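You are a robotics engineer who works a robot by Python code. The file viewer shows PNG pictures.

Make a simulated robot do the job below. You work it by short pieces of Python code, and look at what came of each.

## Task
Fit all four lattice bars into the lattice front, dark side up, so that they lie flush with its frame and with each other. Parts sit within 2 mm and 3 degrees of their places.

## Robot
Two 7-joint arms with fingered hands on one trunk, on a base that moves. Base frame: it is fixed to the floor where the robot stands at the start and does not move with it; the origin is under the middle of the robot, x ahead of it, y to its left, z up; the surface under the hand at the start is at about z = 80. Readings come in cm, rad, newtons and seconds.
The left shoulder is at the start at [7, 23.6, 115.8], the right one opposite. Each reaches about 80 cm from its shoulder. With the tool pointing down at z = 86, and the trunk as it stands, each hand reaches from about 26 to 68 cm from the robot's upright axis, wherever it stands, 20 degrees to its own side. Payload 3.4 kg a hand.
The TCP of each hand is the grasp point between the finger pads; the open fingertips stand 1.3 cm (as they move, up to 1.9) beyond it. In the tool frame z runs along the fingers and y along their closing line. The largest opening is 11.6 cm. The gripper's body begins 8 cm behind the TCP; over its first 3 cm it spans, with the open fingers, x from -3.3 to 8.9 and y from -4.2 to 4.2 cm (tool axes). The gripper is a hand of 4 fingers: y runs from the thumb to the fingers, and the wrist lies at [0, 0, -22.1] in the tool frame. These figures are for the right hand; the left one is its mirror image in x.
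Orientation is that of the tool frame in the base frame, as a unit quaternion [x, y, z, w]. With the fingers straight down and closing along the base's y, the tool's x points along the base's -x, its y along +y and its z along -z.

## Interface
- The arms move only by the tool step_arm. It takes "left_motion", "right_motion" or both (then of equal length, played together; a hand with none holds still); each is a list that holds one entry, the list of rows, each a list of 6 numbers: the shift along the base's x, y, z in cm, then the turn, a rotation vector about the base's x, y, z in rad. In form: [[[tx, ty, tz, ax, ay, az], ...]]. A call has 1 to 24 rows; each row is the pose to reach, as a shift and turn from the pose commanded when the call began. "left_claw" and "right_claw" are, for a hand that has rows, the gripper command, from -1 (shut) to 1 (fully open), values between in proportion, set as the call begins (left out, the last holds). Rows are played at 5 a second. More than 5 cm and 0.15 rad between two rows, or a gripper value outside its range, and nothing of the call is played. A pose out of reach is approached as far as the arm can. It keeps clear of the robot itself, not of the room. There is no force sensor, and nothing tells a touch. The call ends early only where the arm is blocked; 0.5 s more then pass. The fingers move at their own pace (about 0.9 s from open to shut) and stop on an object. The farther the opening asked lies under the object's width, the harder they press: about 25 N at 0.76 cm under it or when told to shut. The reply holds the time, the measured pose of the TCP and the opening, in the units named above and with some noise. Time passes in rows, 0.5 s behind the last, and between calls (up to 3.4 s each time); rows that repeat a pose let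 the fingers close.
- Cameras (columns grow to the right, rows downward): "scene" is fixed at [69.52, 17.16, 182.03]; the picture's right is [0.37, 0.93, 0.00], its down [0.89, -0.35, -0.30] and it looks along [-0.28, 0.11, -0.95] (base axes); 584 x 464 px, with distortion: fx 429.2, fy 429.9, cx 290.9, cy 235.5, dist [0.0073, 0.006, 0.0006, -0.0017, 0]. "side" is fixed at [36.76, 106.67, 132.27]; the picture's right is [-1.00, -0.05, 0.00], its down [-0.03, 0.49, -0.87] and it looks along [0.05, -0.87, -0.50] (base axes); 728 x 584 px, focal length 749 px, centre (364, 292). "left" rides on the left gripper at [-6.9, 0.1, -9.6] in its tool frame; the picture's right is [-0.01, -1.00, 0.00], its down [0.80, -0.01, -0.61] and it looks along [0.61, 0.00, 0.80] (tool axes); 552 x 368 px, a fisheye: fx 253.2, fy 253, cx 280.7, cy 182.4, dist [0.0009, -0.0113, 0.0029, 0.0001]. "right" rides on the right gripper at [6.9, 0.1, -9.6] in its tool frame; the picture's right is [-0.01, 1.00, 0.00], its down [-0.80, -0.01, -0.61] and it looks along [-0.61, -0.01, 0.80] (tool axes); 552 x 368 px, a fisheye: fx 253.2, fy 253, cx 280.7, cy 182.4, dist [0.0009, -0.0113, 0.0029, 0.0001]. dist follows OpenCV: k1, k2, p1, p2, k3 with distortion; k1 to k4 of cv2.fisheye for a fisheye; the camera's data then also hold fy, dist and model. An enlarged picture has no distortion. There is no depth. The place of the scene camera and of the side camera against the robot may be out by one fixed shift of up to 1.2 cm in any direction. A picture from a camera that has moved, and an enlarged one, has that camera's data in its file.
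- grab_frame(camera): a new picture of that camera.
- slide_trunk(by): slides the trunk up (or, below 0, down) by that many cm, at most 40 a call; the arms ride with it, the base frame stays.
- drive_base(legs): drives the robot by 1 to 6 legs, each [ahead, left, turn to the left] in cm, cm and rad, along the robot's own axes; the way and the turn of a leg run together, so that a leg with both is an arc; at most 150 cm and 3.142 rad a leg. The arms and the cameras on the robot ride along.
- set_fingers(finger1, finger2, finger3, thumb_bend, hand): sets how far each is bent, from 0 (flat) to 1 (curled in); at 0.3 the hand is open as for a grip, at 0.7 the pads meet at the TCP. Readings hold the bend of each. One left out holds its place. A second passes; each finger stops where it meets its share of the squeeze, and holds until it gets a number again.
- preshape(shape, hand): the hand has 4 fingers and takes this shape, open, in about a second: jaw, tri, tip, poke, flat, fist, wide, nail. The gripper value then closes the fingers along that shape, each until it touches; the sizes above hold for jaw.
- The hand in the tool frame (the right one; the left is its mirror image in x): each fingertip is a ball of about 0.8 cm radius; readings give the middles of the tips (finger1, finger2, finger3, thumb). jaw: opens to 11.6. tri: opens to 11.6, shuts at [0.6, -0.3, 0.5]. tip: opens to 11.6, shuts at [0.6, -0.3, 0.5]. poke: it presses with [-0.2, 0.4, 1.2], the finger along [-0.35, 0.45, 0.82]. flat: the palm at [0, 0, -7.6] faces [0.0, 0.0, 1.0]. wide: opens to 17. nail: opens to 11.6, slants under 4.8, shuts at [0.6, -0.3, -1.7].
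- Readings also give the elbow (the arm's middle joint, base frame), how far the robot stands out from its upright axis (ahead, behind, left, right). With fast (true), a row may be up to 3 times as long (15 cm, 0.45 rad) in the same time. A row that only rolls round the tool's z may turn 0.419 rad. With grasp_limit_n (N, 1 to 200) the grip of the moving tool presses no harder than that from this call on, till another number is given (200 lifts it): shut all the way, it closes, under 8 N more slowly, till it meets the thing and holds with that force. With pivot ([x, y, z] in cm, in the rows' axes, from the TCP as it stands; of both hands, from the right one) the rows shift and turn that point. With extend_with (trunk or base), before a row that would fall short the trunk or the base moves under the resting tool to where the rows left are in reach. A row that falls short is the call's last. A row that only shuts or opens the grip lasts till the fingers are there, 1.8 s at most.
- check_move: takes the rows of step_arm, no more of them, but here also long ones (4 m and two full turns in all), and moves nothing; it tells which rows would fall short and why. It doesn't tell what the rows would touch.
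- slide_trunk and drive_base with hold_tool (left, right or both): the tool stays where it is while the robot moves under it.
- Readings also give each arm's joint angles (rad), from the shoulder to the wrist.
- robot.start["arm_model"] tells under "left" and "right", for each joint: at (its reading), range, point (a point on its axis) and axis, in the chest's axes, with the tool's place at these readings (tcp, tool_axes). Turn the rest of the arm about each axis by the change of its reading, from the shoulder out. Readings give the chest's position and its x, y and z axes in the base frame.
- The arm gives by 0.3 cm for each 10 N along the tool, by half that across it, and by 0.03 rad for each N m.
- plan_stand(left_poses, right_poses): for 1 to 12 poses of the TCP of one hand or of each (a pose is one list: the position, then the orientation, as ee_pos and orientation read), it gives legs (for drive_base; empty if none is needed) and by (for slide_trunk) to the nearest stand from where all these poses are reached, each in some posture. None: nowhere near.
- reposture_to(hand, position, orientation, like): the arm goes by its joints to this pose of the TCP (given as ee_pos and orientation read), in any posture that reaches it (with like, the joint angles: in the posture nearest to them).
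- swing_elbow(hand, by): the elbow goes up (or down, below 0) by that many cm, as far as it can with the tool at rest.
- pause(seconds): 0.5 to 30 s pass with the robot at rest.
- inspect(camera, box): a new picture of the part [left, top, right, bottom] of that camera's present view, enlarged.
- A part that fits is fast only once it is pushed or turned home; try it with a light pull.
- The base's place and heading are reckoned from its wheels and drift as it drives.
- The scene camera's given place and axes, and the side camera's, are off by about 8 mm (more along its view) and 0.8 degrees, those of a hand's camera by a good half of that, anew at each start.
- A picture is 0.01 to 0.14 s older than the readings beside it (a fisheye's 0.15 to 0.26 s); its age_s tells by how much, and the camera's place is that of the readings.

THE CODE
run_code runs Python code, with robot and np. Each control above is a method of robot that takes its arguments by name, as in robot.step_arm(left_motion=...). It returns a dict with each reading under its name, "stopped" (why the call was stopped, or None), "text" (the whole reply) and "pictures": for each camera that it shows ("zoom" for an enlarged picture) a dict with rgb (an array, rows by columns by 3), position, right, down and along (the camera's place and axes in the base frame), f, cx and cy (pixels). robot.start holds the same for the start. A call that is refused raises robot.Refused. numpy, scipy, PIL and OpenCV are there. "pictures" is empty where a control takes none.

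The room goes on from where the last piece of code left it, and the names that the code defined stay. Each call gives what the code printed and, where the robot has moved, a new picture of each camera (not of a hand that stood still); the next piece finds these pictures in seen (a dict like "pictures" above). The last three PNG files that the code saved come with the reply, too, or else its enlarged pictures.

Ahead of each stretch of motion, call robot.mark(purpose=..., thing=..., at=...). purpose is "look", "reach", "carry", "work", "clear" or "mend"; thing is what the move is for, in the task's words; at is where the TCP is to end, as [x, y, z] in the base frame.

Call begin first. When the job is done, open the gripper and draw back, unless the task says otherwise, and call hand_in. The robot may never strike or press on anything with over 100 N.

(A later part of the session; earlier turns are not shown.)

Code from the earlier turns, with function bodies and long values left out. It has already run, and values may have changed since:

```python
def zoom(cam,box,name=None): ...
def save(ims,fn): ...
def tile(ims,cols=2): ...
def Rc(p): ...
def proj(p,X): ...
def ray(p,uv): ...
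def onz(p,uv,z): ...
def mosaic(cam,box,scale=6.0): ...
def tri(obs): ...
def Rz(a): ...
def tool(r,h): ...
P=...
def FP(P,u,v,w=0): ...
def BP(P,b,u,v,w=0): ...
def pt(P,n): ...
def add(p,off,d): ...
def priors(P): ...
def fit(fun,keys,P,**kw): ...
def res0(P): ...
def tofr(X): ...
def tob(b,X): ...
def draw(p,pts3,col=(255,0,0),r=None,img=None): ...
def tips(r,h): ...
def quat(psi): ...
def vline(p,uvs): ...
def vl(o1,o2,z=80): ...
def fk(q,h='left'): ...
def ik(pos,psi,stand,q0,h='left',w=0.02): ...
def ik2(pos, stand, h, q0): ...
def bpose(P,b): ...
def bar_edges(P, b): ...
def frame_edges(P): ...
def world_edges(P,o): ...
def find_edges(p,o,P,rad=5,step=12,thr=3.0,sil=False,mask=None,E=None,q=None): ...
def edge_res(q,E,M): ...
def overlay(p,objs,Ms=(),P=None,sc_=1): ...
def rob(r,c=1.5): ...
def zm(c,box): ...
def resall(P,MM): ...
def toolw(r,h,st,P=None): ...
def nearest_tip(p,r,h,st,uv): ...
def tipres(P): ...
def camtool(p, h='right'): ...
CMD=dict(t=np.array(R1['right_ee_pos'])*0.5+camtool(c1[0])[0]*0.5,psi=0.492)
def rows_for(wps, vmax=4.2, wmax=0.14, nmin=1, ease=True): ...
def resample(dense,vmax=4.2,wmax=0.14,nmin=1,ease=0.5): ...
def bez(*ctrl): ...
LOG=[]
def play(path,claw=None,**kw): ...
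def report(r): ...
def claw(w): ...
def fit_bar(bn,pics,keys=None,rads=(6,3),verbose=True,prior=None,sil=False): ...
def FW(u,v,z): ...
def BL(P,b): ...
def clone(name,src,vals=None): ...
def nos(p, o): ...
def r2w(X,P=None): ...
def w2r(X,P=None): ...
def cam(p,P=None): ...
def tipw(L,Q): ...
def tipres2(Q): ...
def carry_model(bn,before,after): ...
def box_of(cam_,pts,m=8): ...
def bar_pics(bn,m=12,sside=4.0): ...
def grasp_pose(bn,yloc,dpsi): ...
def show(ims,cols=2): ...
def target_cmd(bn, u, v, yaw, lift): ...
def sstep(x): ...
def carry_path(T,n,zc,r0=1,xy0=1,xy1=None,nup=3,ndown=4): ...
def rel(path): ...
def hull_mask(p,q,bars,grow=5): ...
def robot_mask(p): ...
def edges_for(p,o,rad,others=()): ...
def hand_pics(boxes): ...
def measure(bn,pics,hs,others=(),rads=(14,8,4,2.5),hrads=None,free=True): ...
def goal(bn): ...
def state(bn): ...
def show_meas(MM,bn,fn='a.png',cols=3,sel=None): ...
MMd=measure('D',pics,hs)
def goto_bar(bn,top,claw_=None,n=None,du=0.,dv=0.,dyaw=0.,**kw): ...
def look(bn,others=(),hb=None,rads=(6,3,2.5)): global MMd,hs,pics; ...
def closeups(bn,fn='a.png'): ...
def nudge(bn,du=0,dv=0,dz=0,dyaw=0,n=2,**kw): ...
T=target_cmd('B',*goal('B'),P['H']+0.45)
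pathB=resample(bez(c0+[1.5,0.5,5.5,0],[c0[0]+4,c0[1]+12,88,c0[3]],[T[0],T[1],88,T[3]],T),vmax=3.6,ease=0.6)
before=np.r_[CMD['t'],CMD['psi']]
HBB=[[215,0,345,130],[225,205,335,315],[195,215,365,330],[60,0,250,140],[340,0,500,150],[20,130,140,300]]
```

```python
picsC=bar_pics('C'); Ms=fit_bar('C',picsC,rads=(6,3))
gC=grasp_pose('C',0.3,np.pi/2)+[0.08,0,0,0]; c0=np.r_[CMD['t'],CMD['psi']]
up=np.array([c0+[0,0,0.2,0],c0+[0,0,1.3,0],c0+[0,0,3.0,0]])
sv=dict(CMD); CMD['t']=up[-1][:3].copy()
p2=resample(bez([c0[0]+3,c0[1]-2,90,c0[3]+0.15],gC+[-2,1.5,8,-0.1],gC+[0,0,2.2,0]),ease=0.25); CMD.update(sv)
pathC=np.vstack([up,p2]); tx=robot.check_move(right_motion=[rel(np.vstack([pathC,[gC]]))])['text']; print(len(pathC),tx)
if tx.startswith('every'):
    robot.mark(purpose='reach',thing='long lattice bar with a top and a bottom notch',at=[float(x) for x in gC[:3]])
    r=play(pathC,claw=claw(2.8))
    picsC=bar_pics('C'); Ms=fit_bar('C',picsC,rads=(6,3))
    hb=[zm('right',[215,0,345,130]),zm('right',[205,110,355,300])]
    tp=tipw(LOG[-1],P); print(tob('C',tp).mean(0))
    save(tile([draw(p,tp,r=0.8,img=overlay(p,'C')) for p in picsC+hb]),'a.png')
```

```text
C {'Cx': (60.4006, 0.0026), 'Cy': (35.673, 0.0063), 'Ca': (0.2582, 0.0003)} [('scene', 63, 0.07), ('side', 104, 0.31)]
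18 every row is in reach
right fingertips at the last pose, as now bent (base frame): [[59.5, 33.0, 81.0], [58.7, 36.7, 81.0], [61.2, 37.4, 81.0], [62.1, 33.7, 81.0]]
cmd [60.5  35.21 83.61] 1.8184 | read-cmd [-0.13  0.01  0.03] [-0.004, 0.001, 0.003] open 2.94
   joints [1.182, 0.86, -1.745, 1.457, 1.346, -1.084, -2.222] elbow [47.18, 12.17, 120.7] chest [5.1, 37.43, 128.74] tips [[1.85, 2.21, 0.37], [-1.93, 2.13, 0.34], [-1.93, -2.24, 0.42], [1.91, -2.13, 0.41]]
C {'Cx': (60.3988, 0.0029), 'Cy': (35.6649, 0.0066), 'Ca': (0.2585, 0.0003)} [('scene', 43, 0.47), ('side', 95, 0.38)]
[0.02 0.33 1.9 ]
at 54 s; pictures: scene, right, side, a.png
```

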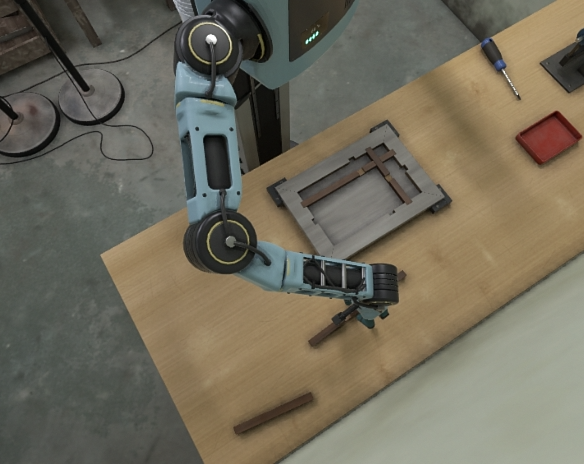

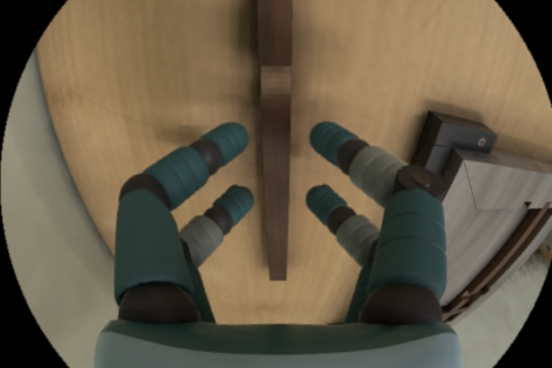

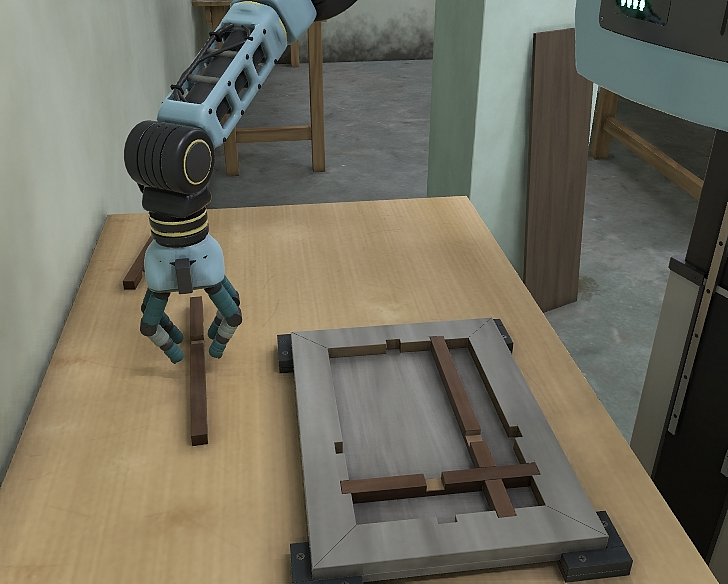

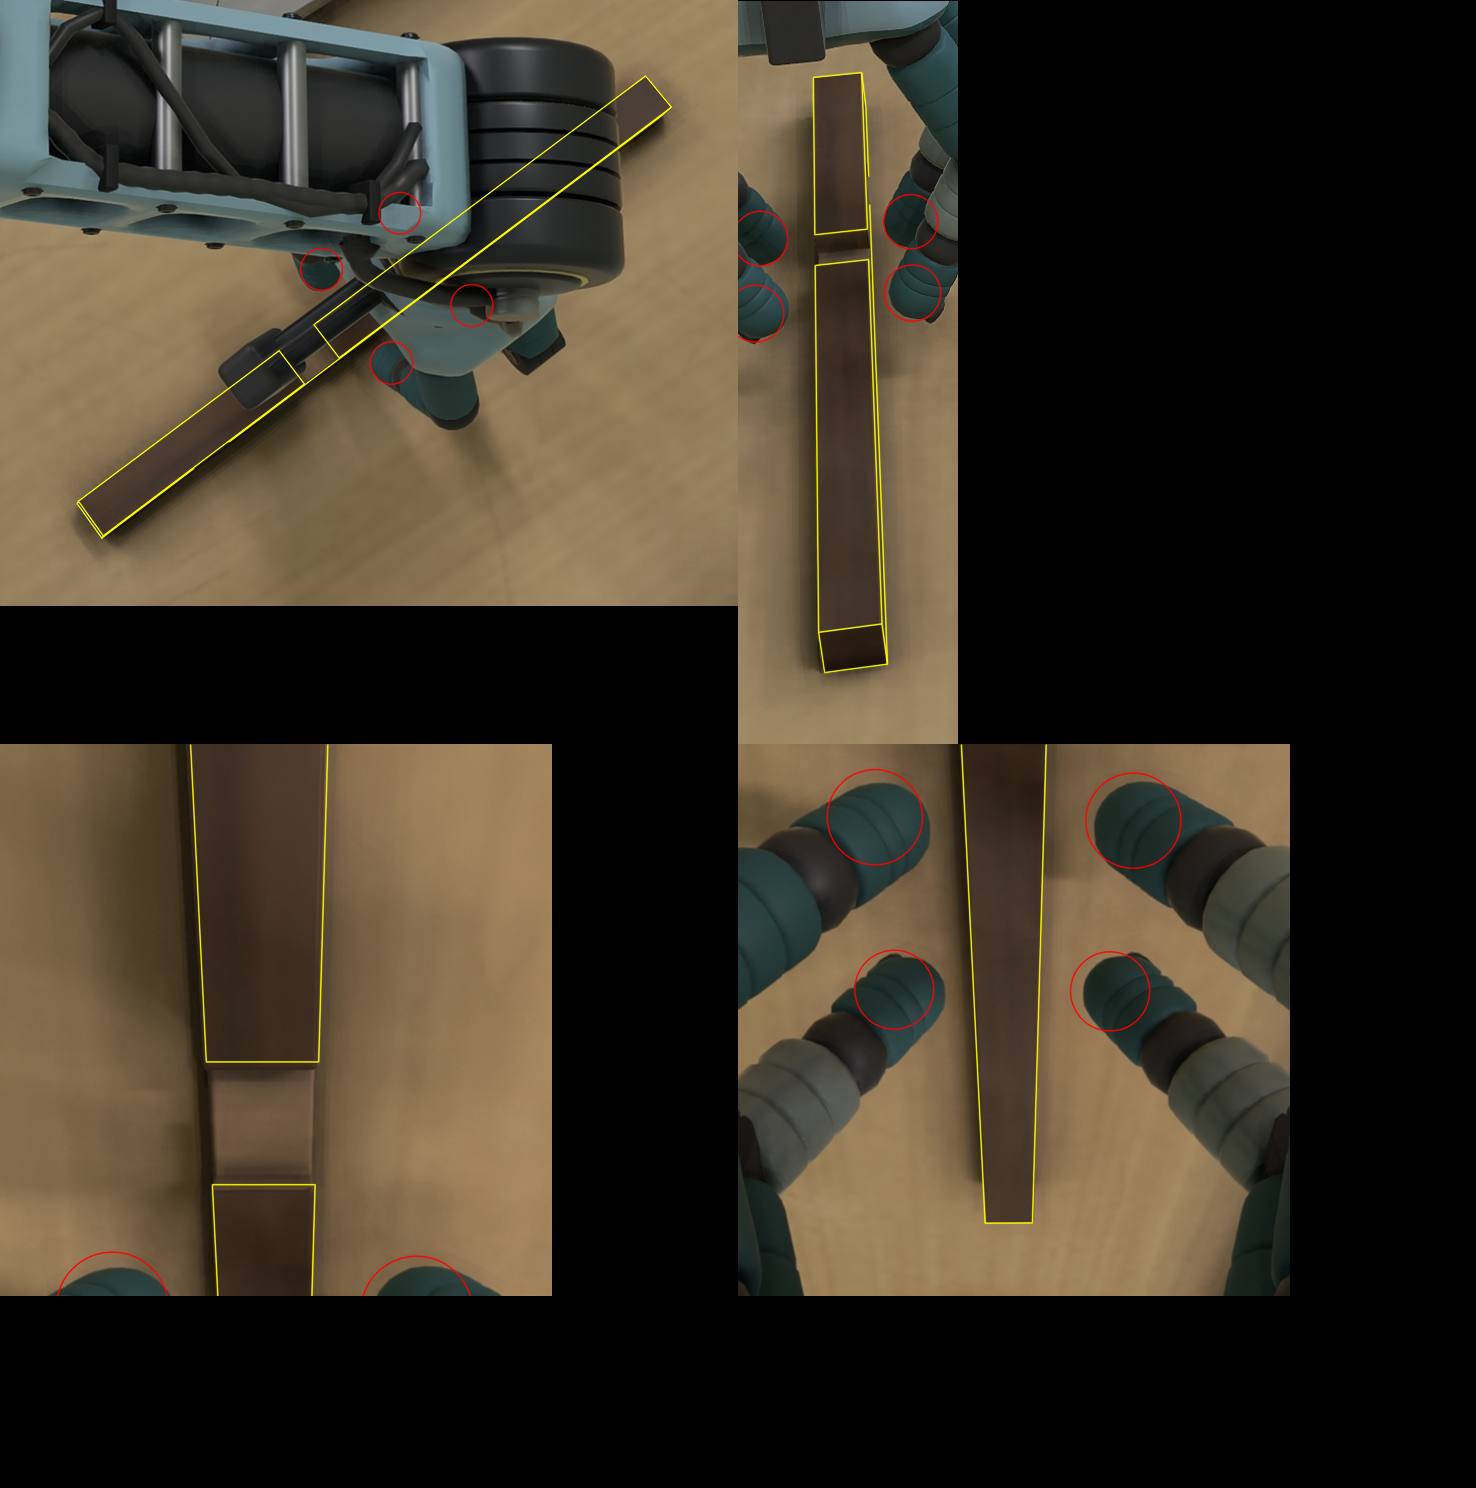

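```python
gC=gC+[0.06,0.02,0,0]
r=play(resample(bez(gC),vmax=1.3))
r=play(np.array([gC]),claw=-1.0,grasp_limit_n=15)
picsC=bar_pics('C')
Ms=fit_bar('C',picsC,rads=(20,12,6,3)); Ms=fit_bar('C',picsC,keys=['C'+k for k in 'xyazrp'],rads=(4,2.5),prior=lambda Q:[Q['Cr']/0.02,Q['Cp']/0.01])
save(tile([overlay(p,'C',[M]) for p,M,_ in Ms]),'a.png')
u_,v_,a_=goal('C'); T=target_cmd('C',u_+0.1,v_+0.2,a_,P['H']+0.6); print(T)
path=carry_path(T,24,87.0,r0=0.6,xy0=1,xy1=22)
print(np.abs(np.diff(np.vstack([np.r_[CMD['t'],CMD['psi']],path]),axis=0)).max(0))
for w_ in path[:14]:
    ang=P['Ca']+w_[3]-CMD['psi']-P['fa']; uu=tofr(r2w(w_[:3]))[0,0]; print((round(uu+14.5*abs(np.sin(ang))+0.8,1),round(uu-14.5*abs(np.sin(ang))-0.8,1),round(w_[2]-1.3,1)),end=' ')
print(robot.check_move(right_motion=[rel(path)])['text'])
```

```text
cmd [60.56 35.23 81.41] 1.8184 | read-cmd [-0.11 -0.1   0.18] [-0.004, -0.002, 0.003] open 2.94
   joints [1.14, 0.822, -1.749, 1.388, 1.339, -1.042, -2.241] elbow [47.13, 12.46, 119.9] chest [5.1, 37.44, 128.74] tips [[1.85, 2.21, 0.37], [-1.93, 2.13, 0.34], [-1.93, -2.24, 0.42], [1.91, -2.13, 0.41]]
cmd [60.56 35.23 81.41] 1.8184 | read-cmd [-0.13 -0.09  0.15] [-0.004, -0.002, 0.003] open 1.48
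   joints [1.138, 0.822, -1.749, 1.389, 1.337, -1.04, -2.239] elbow [47.13, 12.46, 119.9] chest [5.1, 37.43, 128.73] tips [[1.9, 1.39, 0.37], [-1.91, 1.33, 0.33], [-1.89, -1.24, 0.41], [1.85, -1.36, 0.36]]
C {'Cx': (60.4164, 0.0035), 'Cy': (35.5877, 0.0091), 'Ca': (0.2555, 0.0003)} [('scene', 40, 0.47), ('side', 88, 0.52)]
C {'Cx': (60.392, 0.0046), 'Cy': (35.6591, 0.0109), 'Ca': (0.2557, 0.0003), 'Cz': (0.0867, 0.0114), 'Cr': (-0.002, 0.004), 'Cp': (-0.0011, 0.0008)} [('scene', 39, 0.25), ('side', 88, 0.42)]
[35.2  46.68 84.96 -1.39]
[1.81 0.82 2.79 0.14]
(np.float64(24.8), np.float64(22.1), np.float64(82.9)) (np.float64(25.0), np.float64(21.6), np.float64(85.0)) (np.float64(26.6), np.float64(19.1), np.float64(85.7)) (np.float64(28.0), np.float64(16.5), np.float64(85.7)) (np.float64(28.9), np.float64(13.6), np.float64(85.7)) (np.float64(29.6), np.float64(10.8), np.float64(85.7)) (np.float64(29.9), np.float64(7.9), np.float64(85.7)) (np.float64(29.9), np.float64(5.2), np.float64(85.7)) (np.float64(29.5), np.float64(2.5), np.float64(85.7)) (np.float64(28.8), np.float64(0.1), np.float64(85.7)) (np.float64(27.8), np.float64(-2.1), np.float64(85.7)) (np.float64(26.4), np.float64(-4.1), np.float64(85.7)) (np.float64(24.8), np.float64(-5.7), np.float64(85.7)) (np.float64(23.0), np.float64(-7.0), np.float64(85.7)) every row is in reach
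right fingertips at the last pose, as now bent (base frame): [[36.2, 48.8, 84.6], [36.8, 45.0, 84.6], [34.2, 44.6, 84.6], [33.5, 48.2, 84.6]]
at 57 s; pictures: scene, right, side, a.png
```

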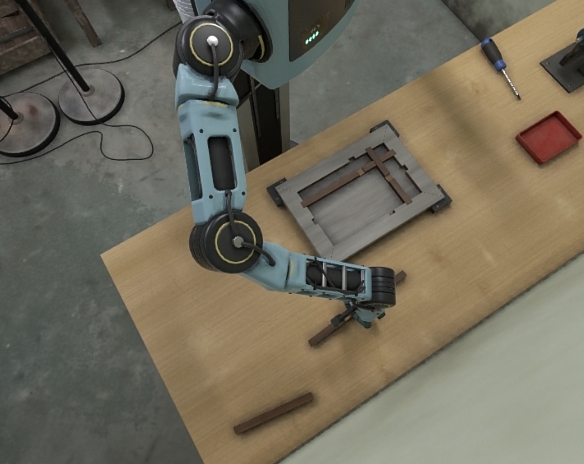

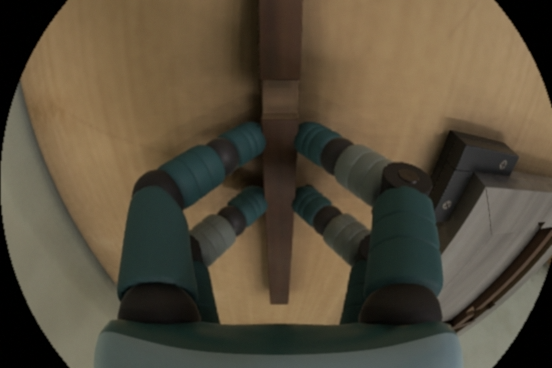

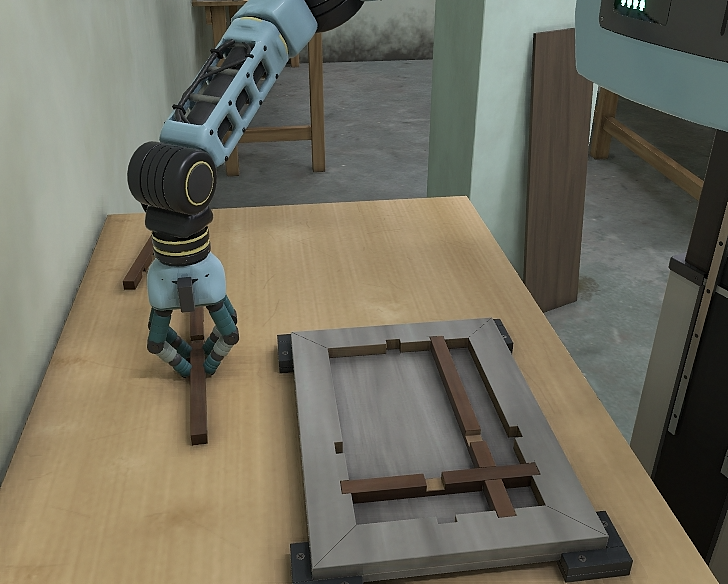

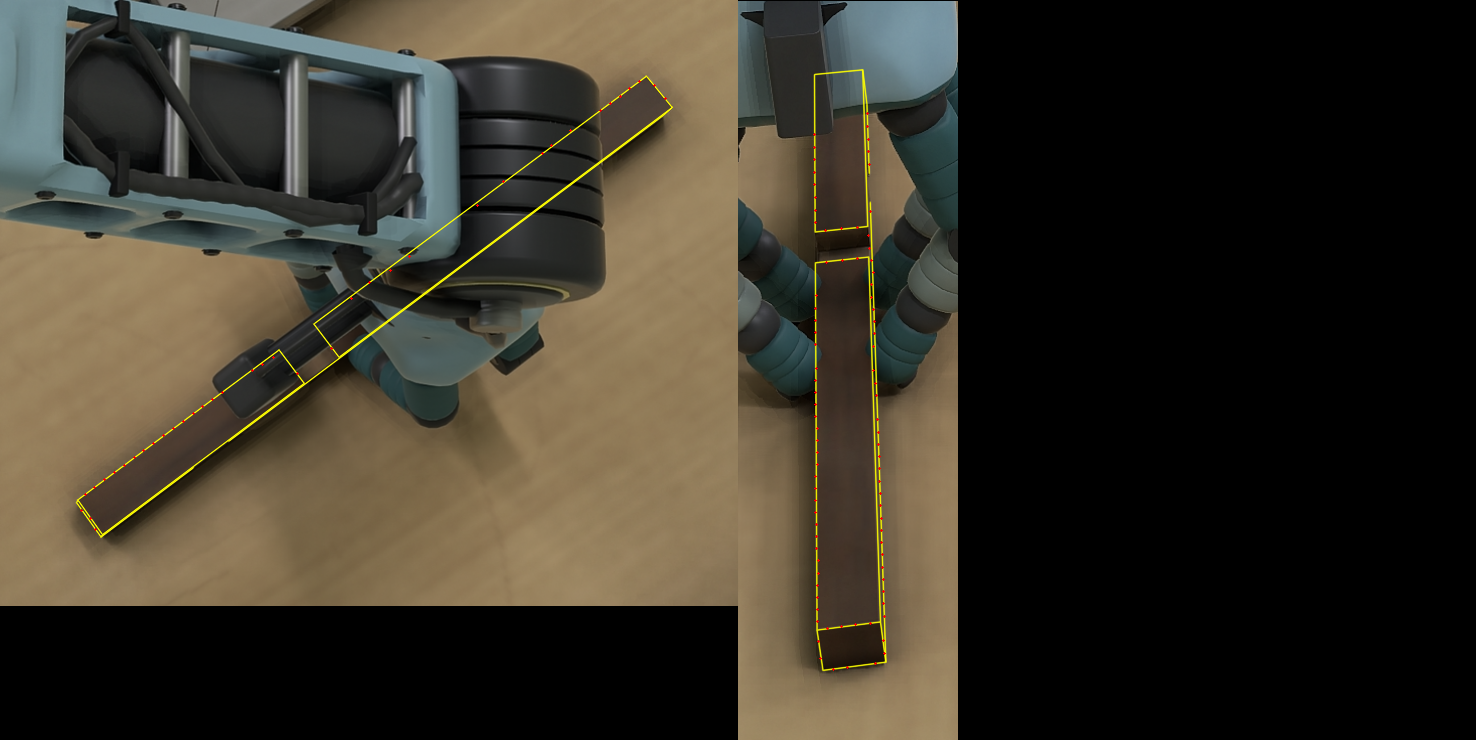

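```python
robot.mark(purpose='carry',thing='long lattice bar with a top and a bottom notch',at=[float(x) for x in T[:3]-[0,0,1.9]])
before=np.r_[CMD['t'],CMD['psi']]
r=play(path); carry_model('C',before,np.r_[CMD['t'],CMD['psi']])
P['Cx']-=0.06;P['Cy']-=0.2;P['Cz']-=0.1
HBC=[[215,0,345,130],[235,240,325,330],[200,235,365,330],[40,0,200,150],[380,0,520,150],[420,110,540,250]]
look('C',others=['D','B'],hb=HBC,rads=(18,10,5,2.5))
show_meas(MMd,'C','a.png',3,['right']); show_meas(MMd,'C','b.png',2,['scene','side'])
```

```text
cmd [35.2  46.68 84.96] -1.3901 | read-cmd [-0.08 -0.    0.  ] [0.0, 0.0, 0.001] open 1.48
   joints [0.768, 0.559, -1.503, 1.974, 0.806, -1.501, 1.73] elbow [43.33, 17.38, 111.02] chest [4.92, 37.5, 128.9] tips [[1.9, 1.39, 0.37], [-1.91, 1.33, 0.33], [-1.89, -1.24, 0.41], [1.85, -1.36, 0.36]]
[('scene', 'C', 120, 0.36), ('side', 'C', 201, 0.37), ('right', 'C', 98, 0.63), ('right', 'C', 79, 0.53), ('right', 'F', 79, 0.87), ('right', 'C', 60, 0.3), ('right', 'F', 59, 0.39), ('right', 'F', 103, 0.59), ('right', 'F', 109, 0.49), ('right', 'F', 59, 0.89)]
station [0.025, -0.041, 0.107, 0.0, -0.006, -0.004] sig {'Cx': 0.0017, 'Cy': 0.0086, 'Ca': 0.0002, 'Cz': 0.0071, 'Cr': 0.0024, 'Cp': 0.0004}
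  at [ 0.59 14.09] top off (u,v,z) mm [-1.21  0.32 17.99]
  at [0.59 0.  ] top off (u,v,z) mm [-1.23  0.32 18.43]
  at [  0.59 -14.09] top off (u,v,z) mm [-1.25  0.32 18.88]
  yaw off -0.0002 roll 0.0001 pitch 0.0032
at 62 s; pictures: scene, right, side, a.png, b.png
```

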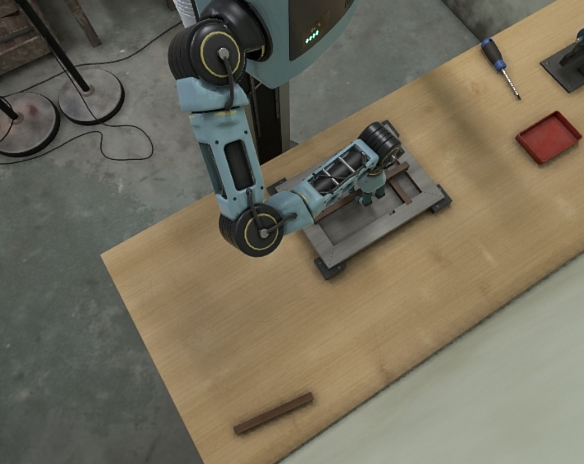

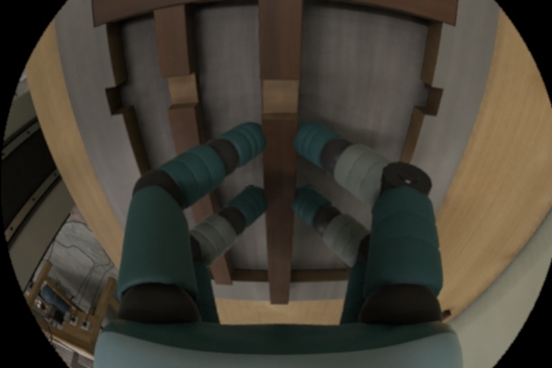

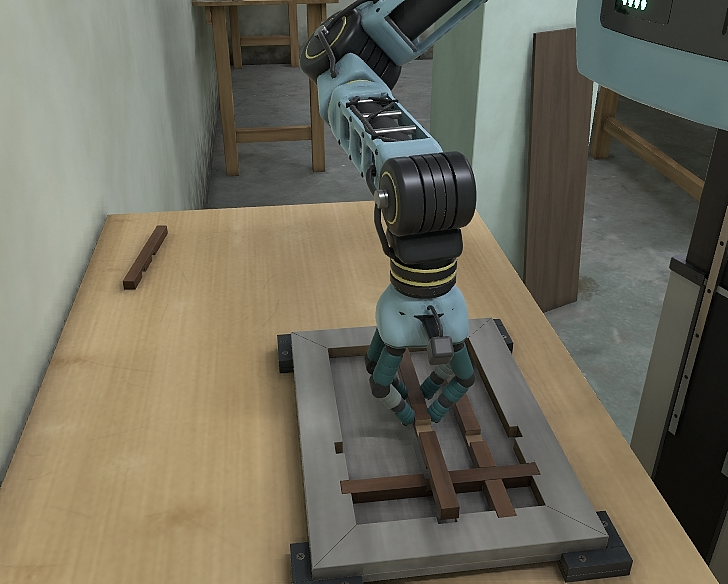

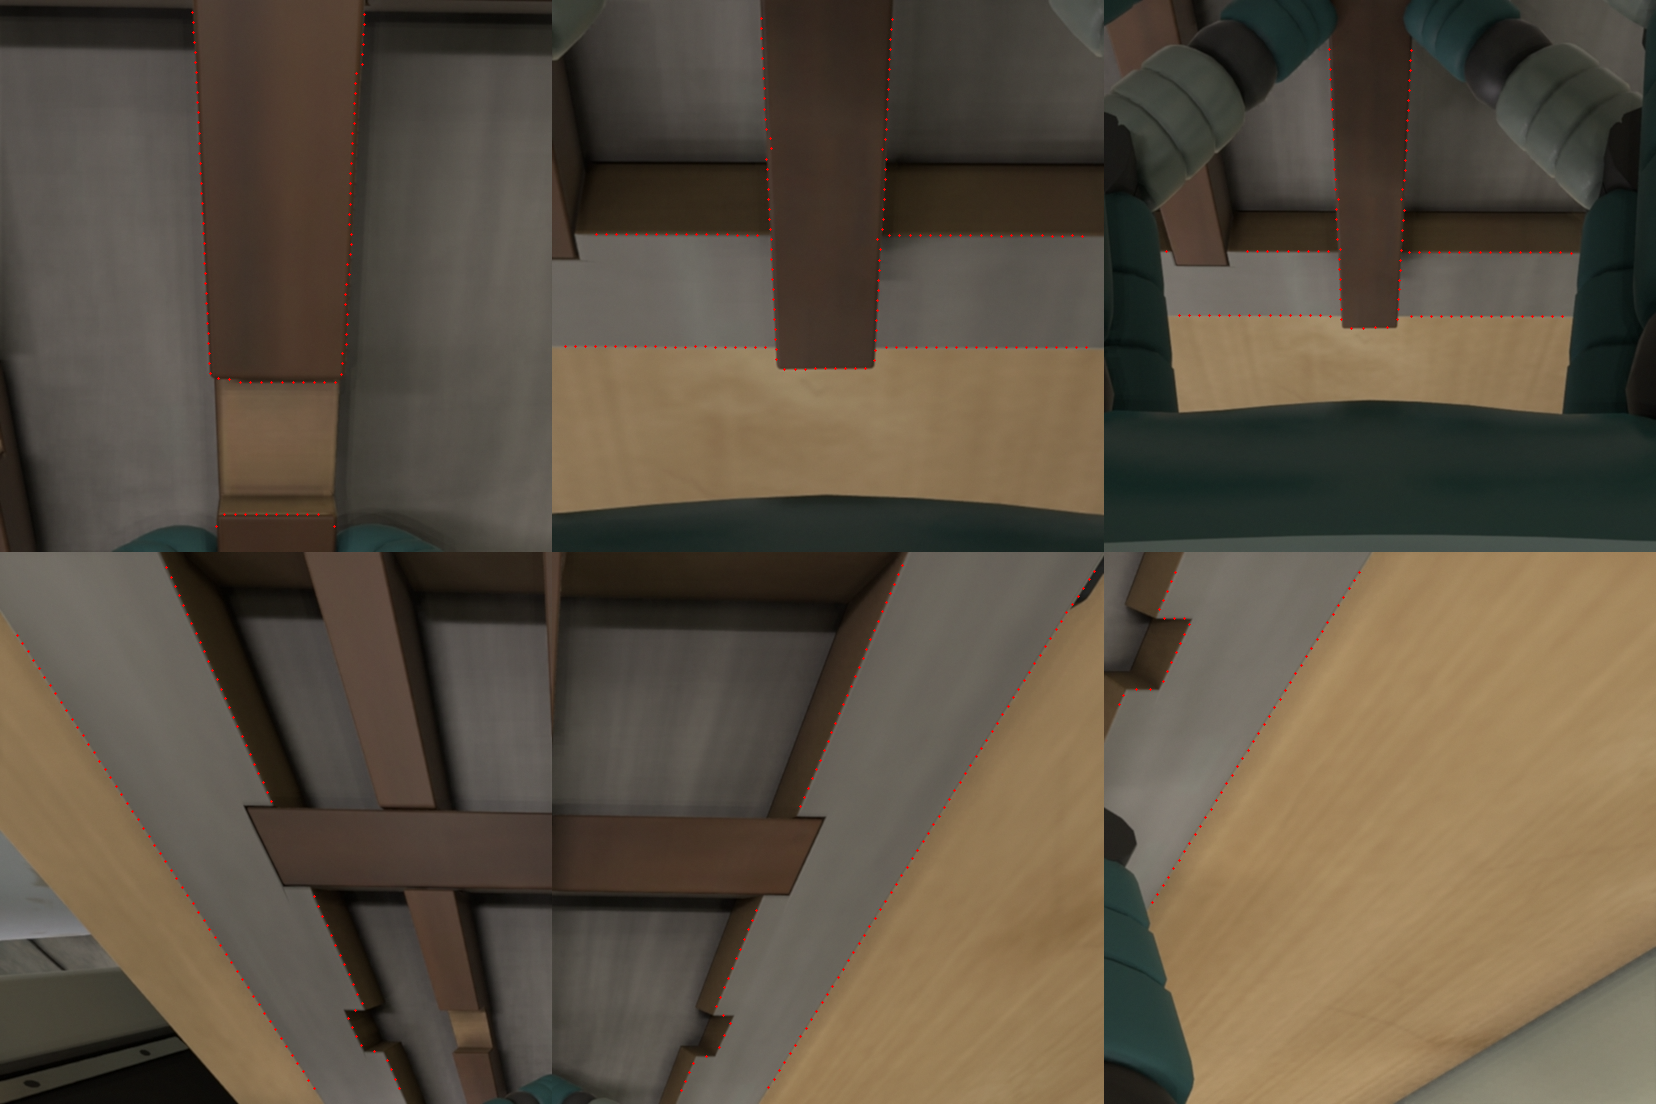

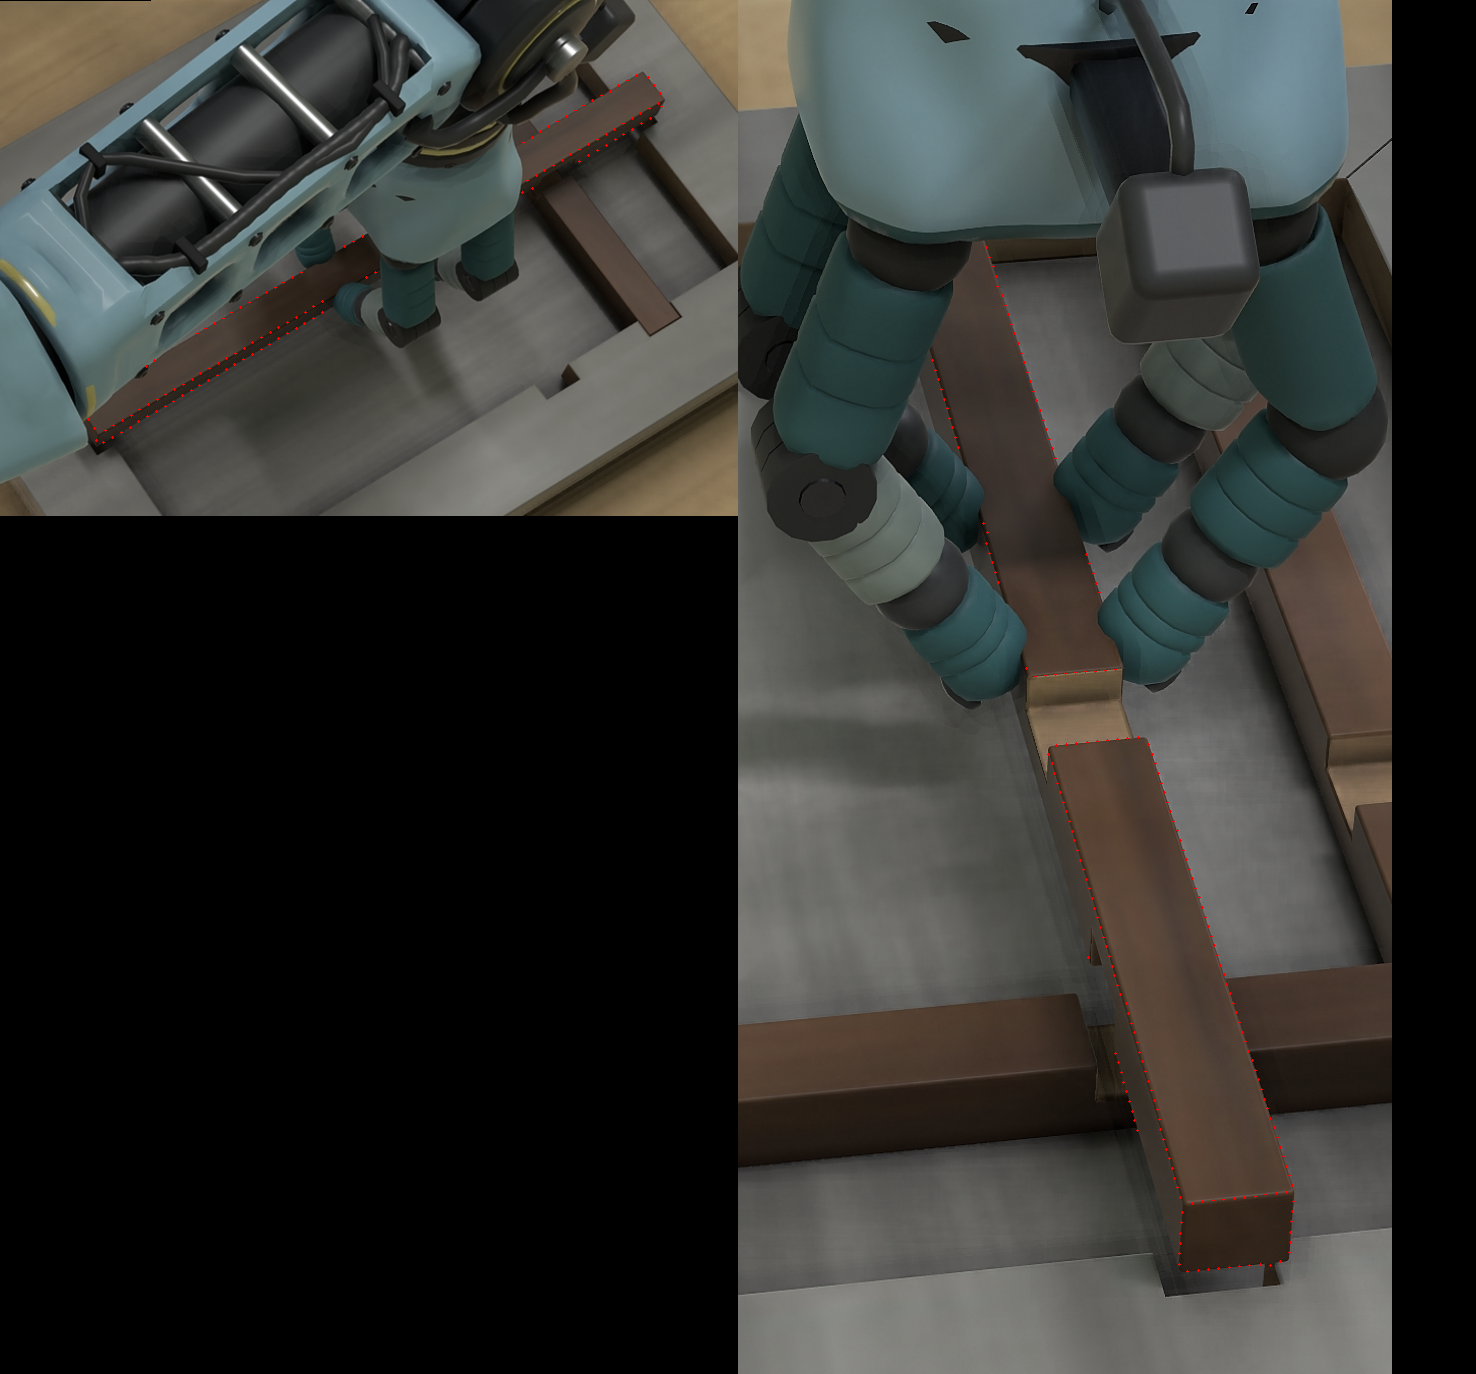

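```python
print(CMD); state('C')
r=goto_bar('C',P['H']+0.13,dv=-0.01)
look('C',others=['D','B'],hb=HBC,rads=(10,5,2.5)); closeups('C')
```

```text
{'t': array([35.2 , 46.68, 84.96]), 'psi': -1.3901295219181484}
  at [ 0.59 14.09] top off (u,v,z) mm [-1.21  0.32 17.99]
  at [0.59 0.  ] top off (u,v,z) mm [-1.23  0.32 18.43]
  at [  0.59 -14.09] top off (u,v,z) mm [-1.25  0.32 18.88]
  yaw off -0.0002 roll 0.0001 pitch 0.0032
cmd [35.33 46.66 84.57] -1.39 | read-cmd [-0.14 -0.04 -0.01] [0.0, 0.0, 0.002] open 1.48
   joints [0.764, 0.557, -1.506, 1.96, 0.801, -1.491, 1.721] elbow [43.16, 17.33, 111.17] chest [4.93, 37.49, 128.9] tips [[1.9, 1.39, 0.37], [-1.91, 1.33, 0.33], [-1.89, -1.24, 0.41], [1.85, -1.36, 0.36]]
[('scene', 'C', 123, 0.51), ('side', 'C', 190, 0.62), ('right', 'C', 92, 0.56), ('right', 'C', 79, 0.75), ('right', 'F', 81, 1.12), ('right', 'C', 60, 0.38), ('right', 'F', 58, 0.43), ('right', 'F', 101, 0.25), ('right', 'F', 106, 0.24), ('right', 'F', 59, 0.12)]
station [0.047, 0.046, 0.104, 0.001, -0.003, -0.004] sig {'Cx': 0.0019, 'Cy': 0.0108, 'Ca': 0.0002, 'Cz': 0.0089, 'Cr': 0.0026, 'Cp': 0.0004}
  at [ 0.59 14.09] top off (u,v,z) mm [-0.24 -0.34 13.44]
  at [0.59 0.  ] top off (u,v,z) mm [ 0.1  -0.34 14.59]
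  at [  0.59 -14.09] top off (u,v,z) mm [ 0.43 -0.33 15.74]
  yaw off 0.0024 roll 0.0014 pitch 0.0082
at 63 s; pictures: scene, right, side, a.png
```

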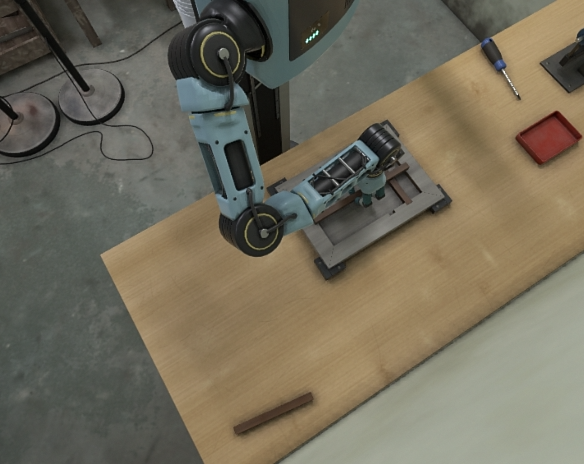

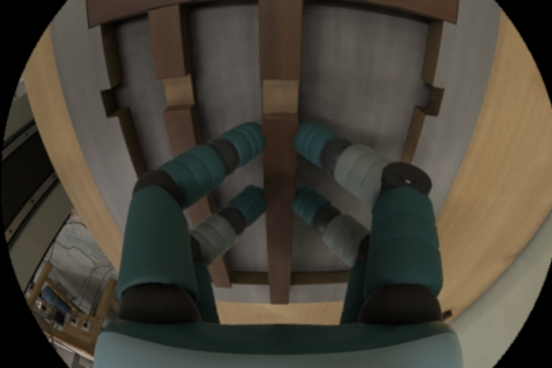

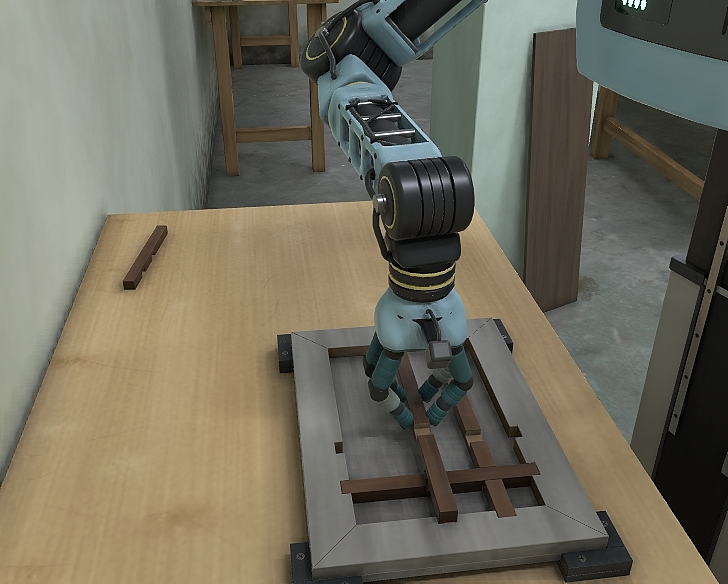

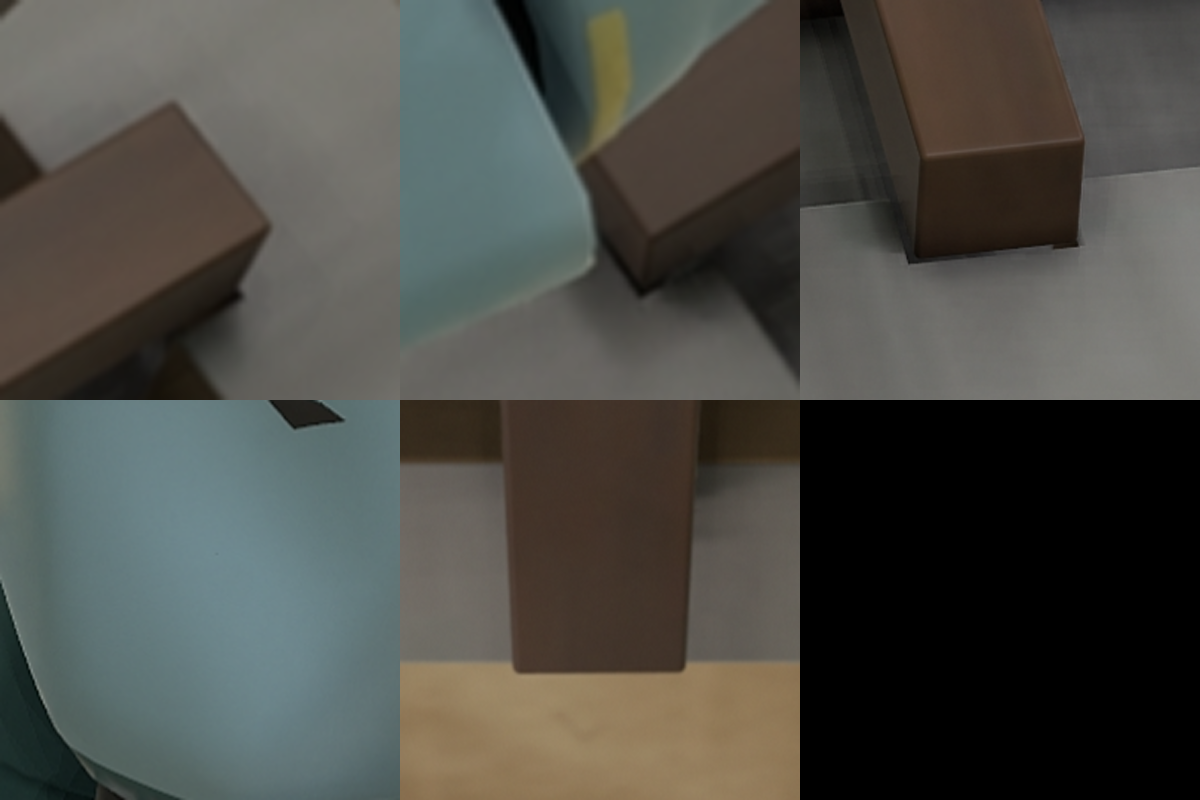

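```python
r=goto_bar('C',P['H']-0.4,n=3,dv=-0.005,dyaw=-0.001)
look('C',others=['D','B'],hb=HBC,rads=(16,8,4,2.5)); closeups('C')
```

```text
cmd [35.32 46.69 84.04] -1.3934 | read-cmd [-0.21 -0.01  0.02] [0.001, 0.002, 0.005] open 1.48
   joints [0.757, 0.553, -1.51, 1.944, 0.791, -1.477, 1.717] elbow [42.95, 17.51, 111.26] chest [4.99, 37.4, 128.86] tips [[1.9, 1.39, 0.37], [-1.91, 1.33, 0.33], [-1.89, -1.24, 0.41], [1.85, -1.36, 0.36]]
[('scene', 'C', 126, 0.3), ('side', 'C', 178, 0.22), ('right', 'C', 99, 1.25), ('right', 'C', 67, 1.43), ('right', 'F', 93, 0.26), ('right', 'C', 54, 0.81), ('right', 'F', 64, 0.19), ('right', 'F', 96, 0.23), ('right', 'F', 103, 0.18), ('right', 'F', 66, 0.25)]
station [0.06, -0.043, -0.012, -0.001, 0.0, -0.002] sig {'Cx': 0.0021, 'Cy': 0.009, 'Ca': 0.0002, 'Cz': 0.0081, 'Cr': 0.0028, 'Cp': 0.0006}
  at [ 0.59 14.09] top off (u,v,z) mm [ 0.16  0.68 10.93]
  at [0.59 0.  ] top off (u,v,z) mm [0.   0.69 9.18]
  at [  0.59 -14.09] top off (u,v,z) mm [-0.16  0.7   7.43]
  yaw off -0.0012 roll 0.0021 pitch -0.0124
at 64 s; pictures: scene, right, side, a.png
```

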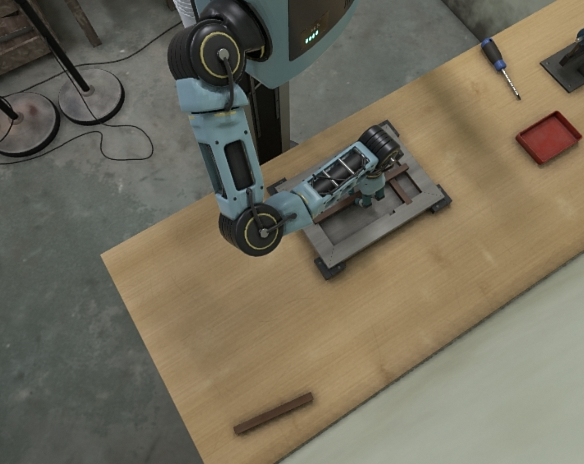

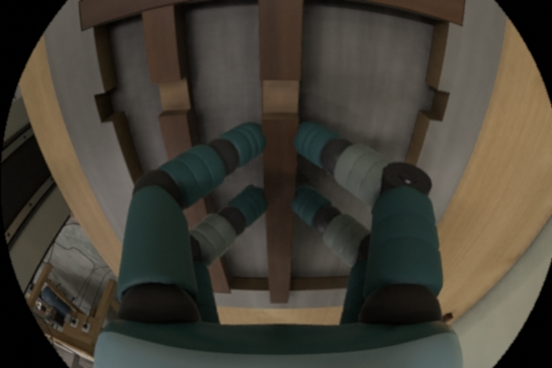

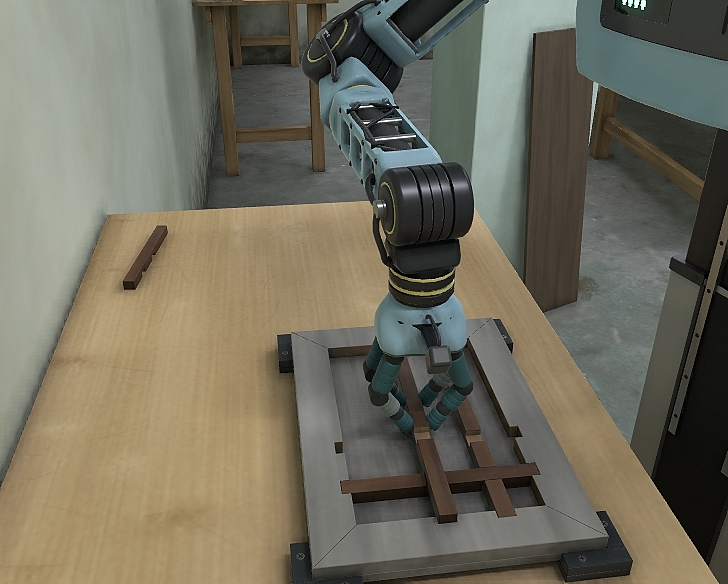

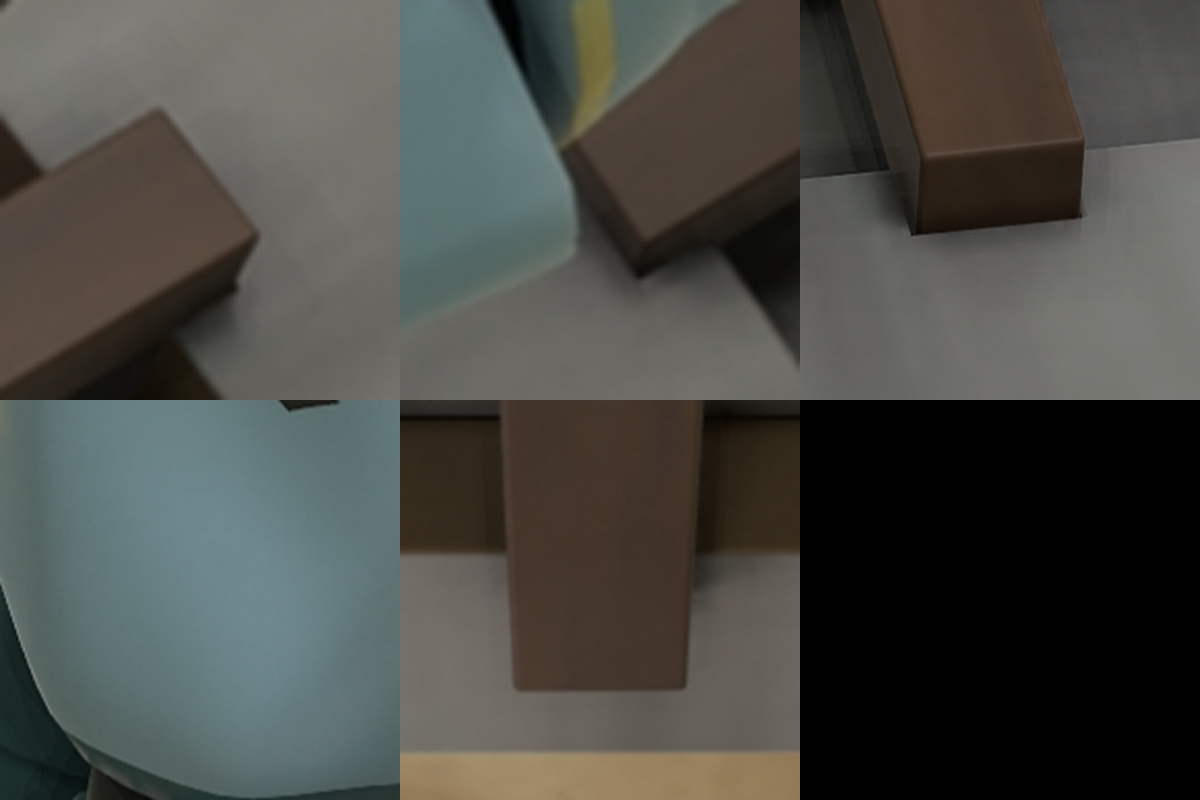

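```python
robot.mark(purpose='work',thing='long lattice bar with a top and a bottom notch: press it home',at=[float(x) for x in CMD['t']-[0,0,1.15]])
c0=np.r_[CMD['t'],CMD['psi']]; dv_=np.r_[Rz(P['fa']-P['dth'])@np.array([0,-0.06,0]),0]
path=np.array([c0+dv_+[0,0,-z_,0] for z_ in (0.2,0.52,0.85,1.15)])
r=play(path); carry_model('C',c0,path[-1])
P.update(Cz=P['fH']-P['H']+0.02,Cp=0.)
look('C',others=['D','B'],hb=HBC,rads=(12,6,2.5)); closeups('C')
```

```text
cmd [35.33 46.63 82.89] -1.3934 | read-cmd [-0.05  0.15  0.16] [0.001, 0.002, 0.005] open 1.48
   joints [0.745, 0.548, -1.517, 1.918, 0.778, -1.456, 1.707] elbow [42.96, 17.15, 110.67] chest [4.96, 37.56, 128.9] tips [[1.86, 1.3, 0.38], [-1.91, 1.33, 0.33], [-1.89, -1.24, 0.41], [1.85, -1.36, 0.36]]
[('scene', 'C', 116, 0.38), ('side', 'C', 163, 0.48), ('right', 'C', 97, 0.62), ('right', 'C', 79, 0.73), ('right', 'F', 93, 0.73), ('right', 'C', 60, 0.57), ('right', 'F', 65, 0.41), ('right', 'F', 86, 0.19), ('right', 'F', 94, 0.19), ('right', 'F', 66, 0.17)]
station [0.061, -0.018, 0.041, 0.0, -0.001, -0.002] sig {'Cx': 0.0019, 'Cy': 0.0088, 'Ca': 0.0002, 'Cz': 0.0075, 'Cr': 0.0038, 'Cp': 0.0004}
  at [ 0.59 14.09] top off (u,v,z) mm [0.53 0.63 0.47]
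  at [0.59 0.  ] top off (u,v,z) mm [0.52 0.63 0.46]
  at [  0.59 -14.09] top off (u,v,z) mm [0.51 0.63 0.44]
  yaw off -0.0001 roll 0.0023 pitch -0.0001
at 65 s; pictures: scene, right, side, a.png
```

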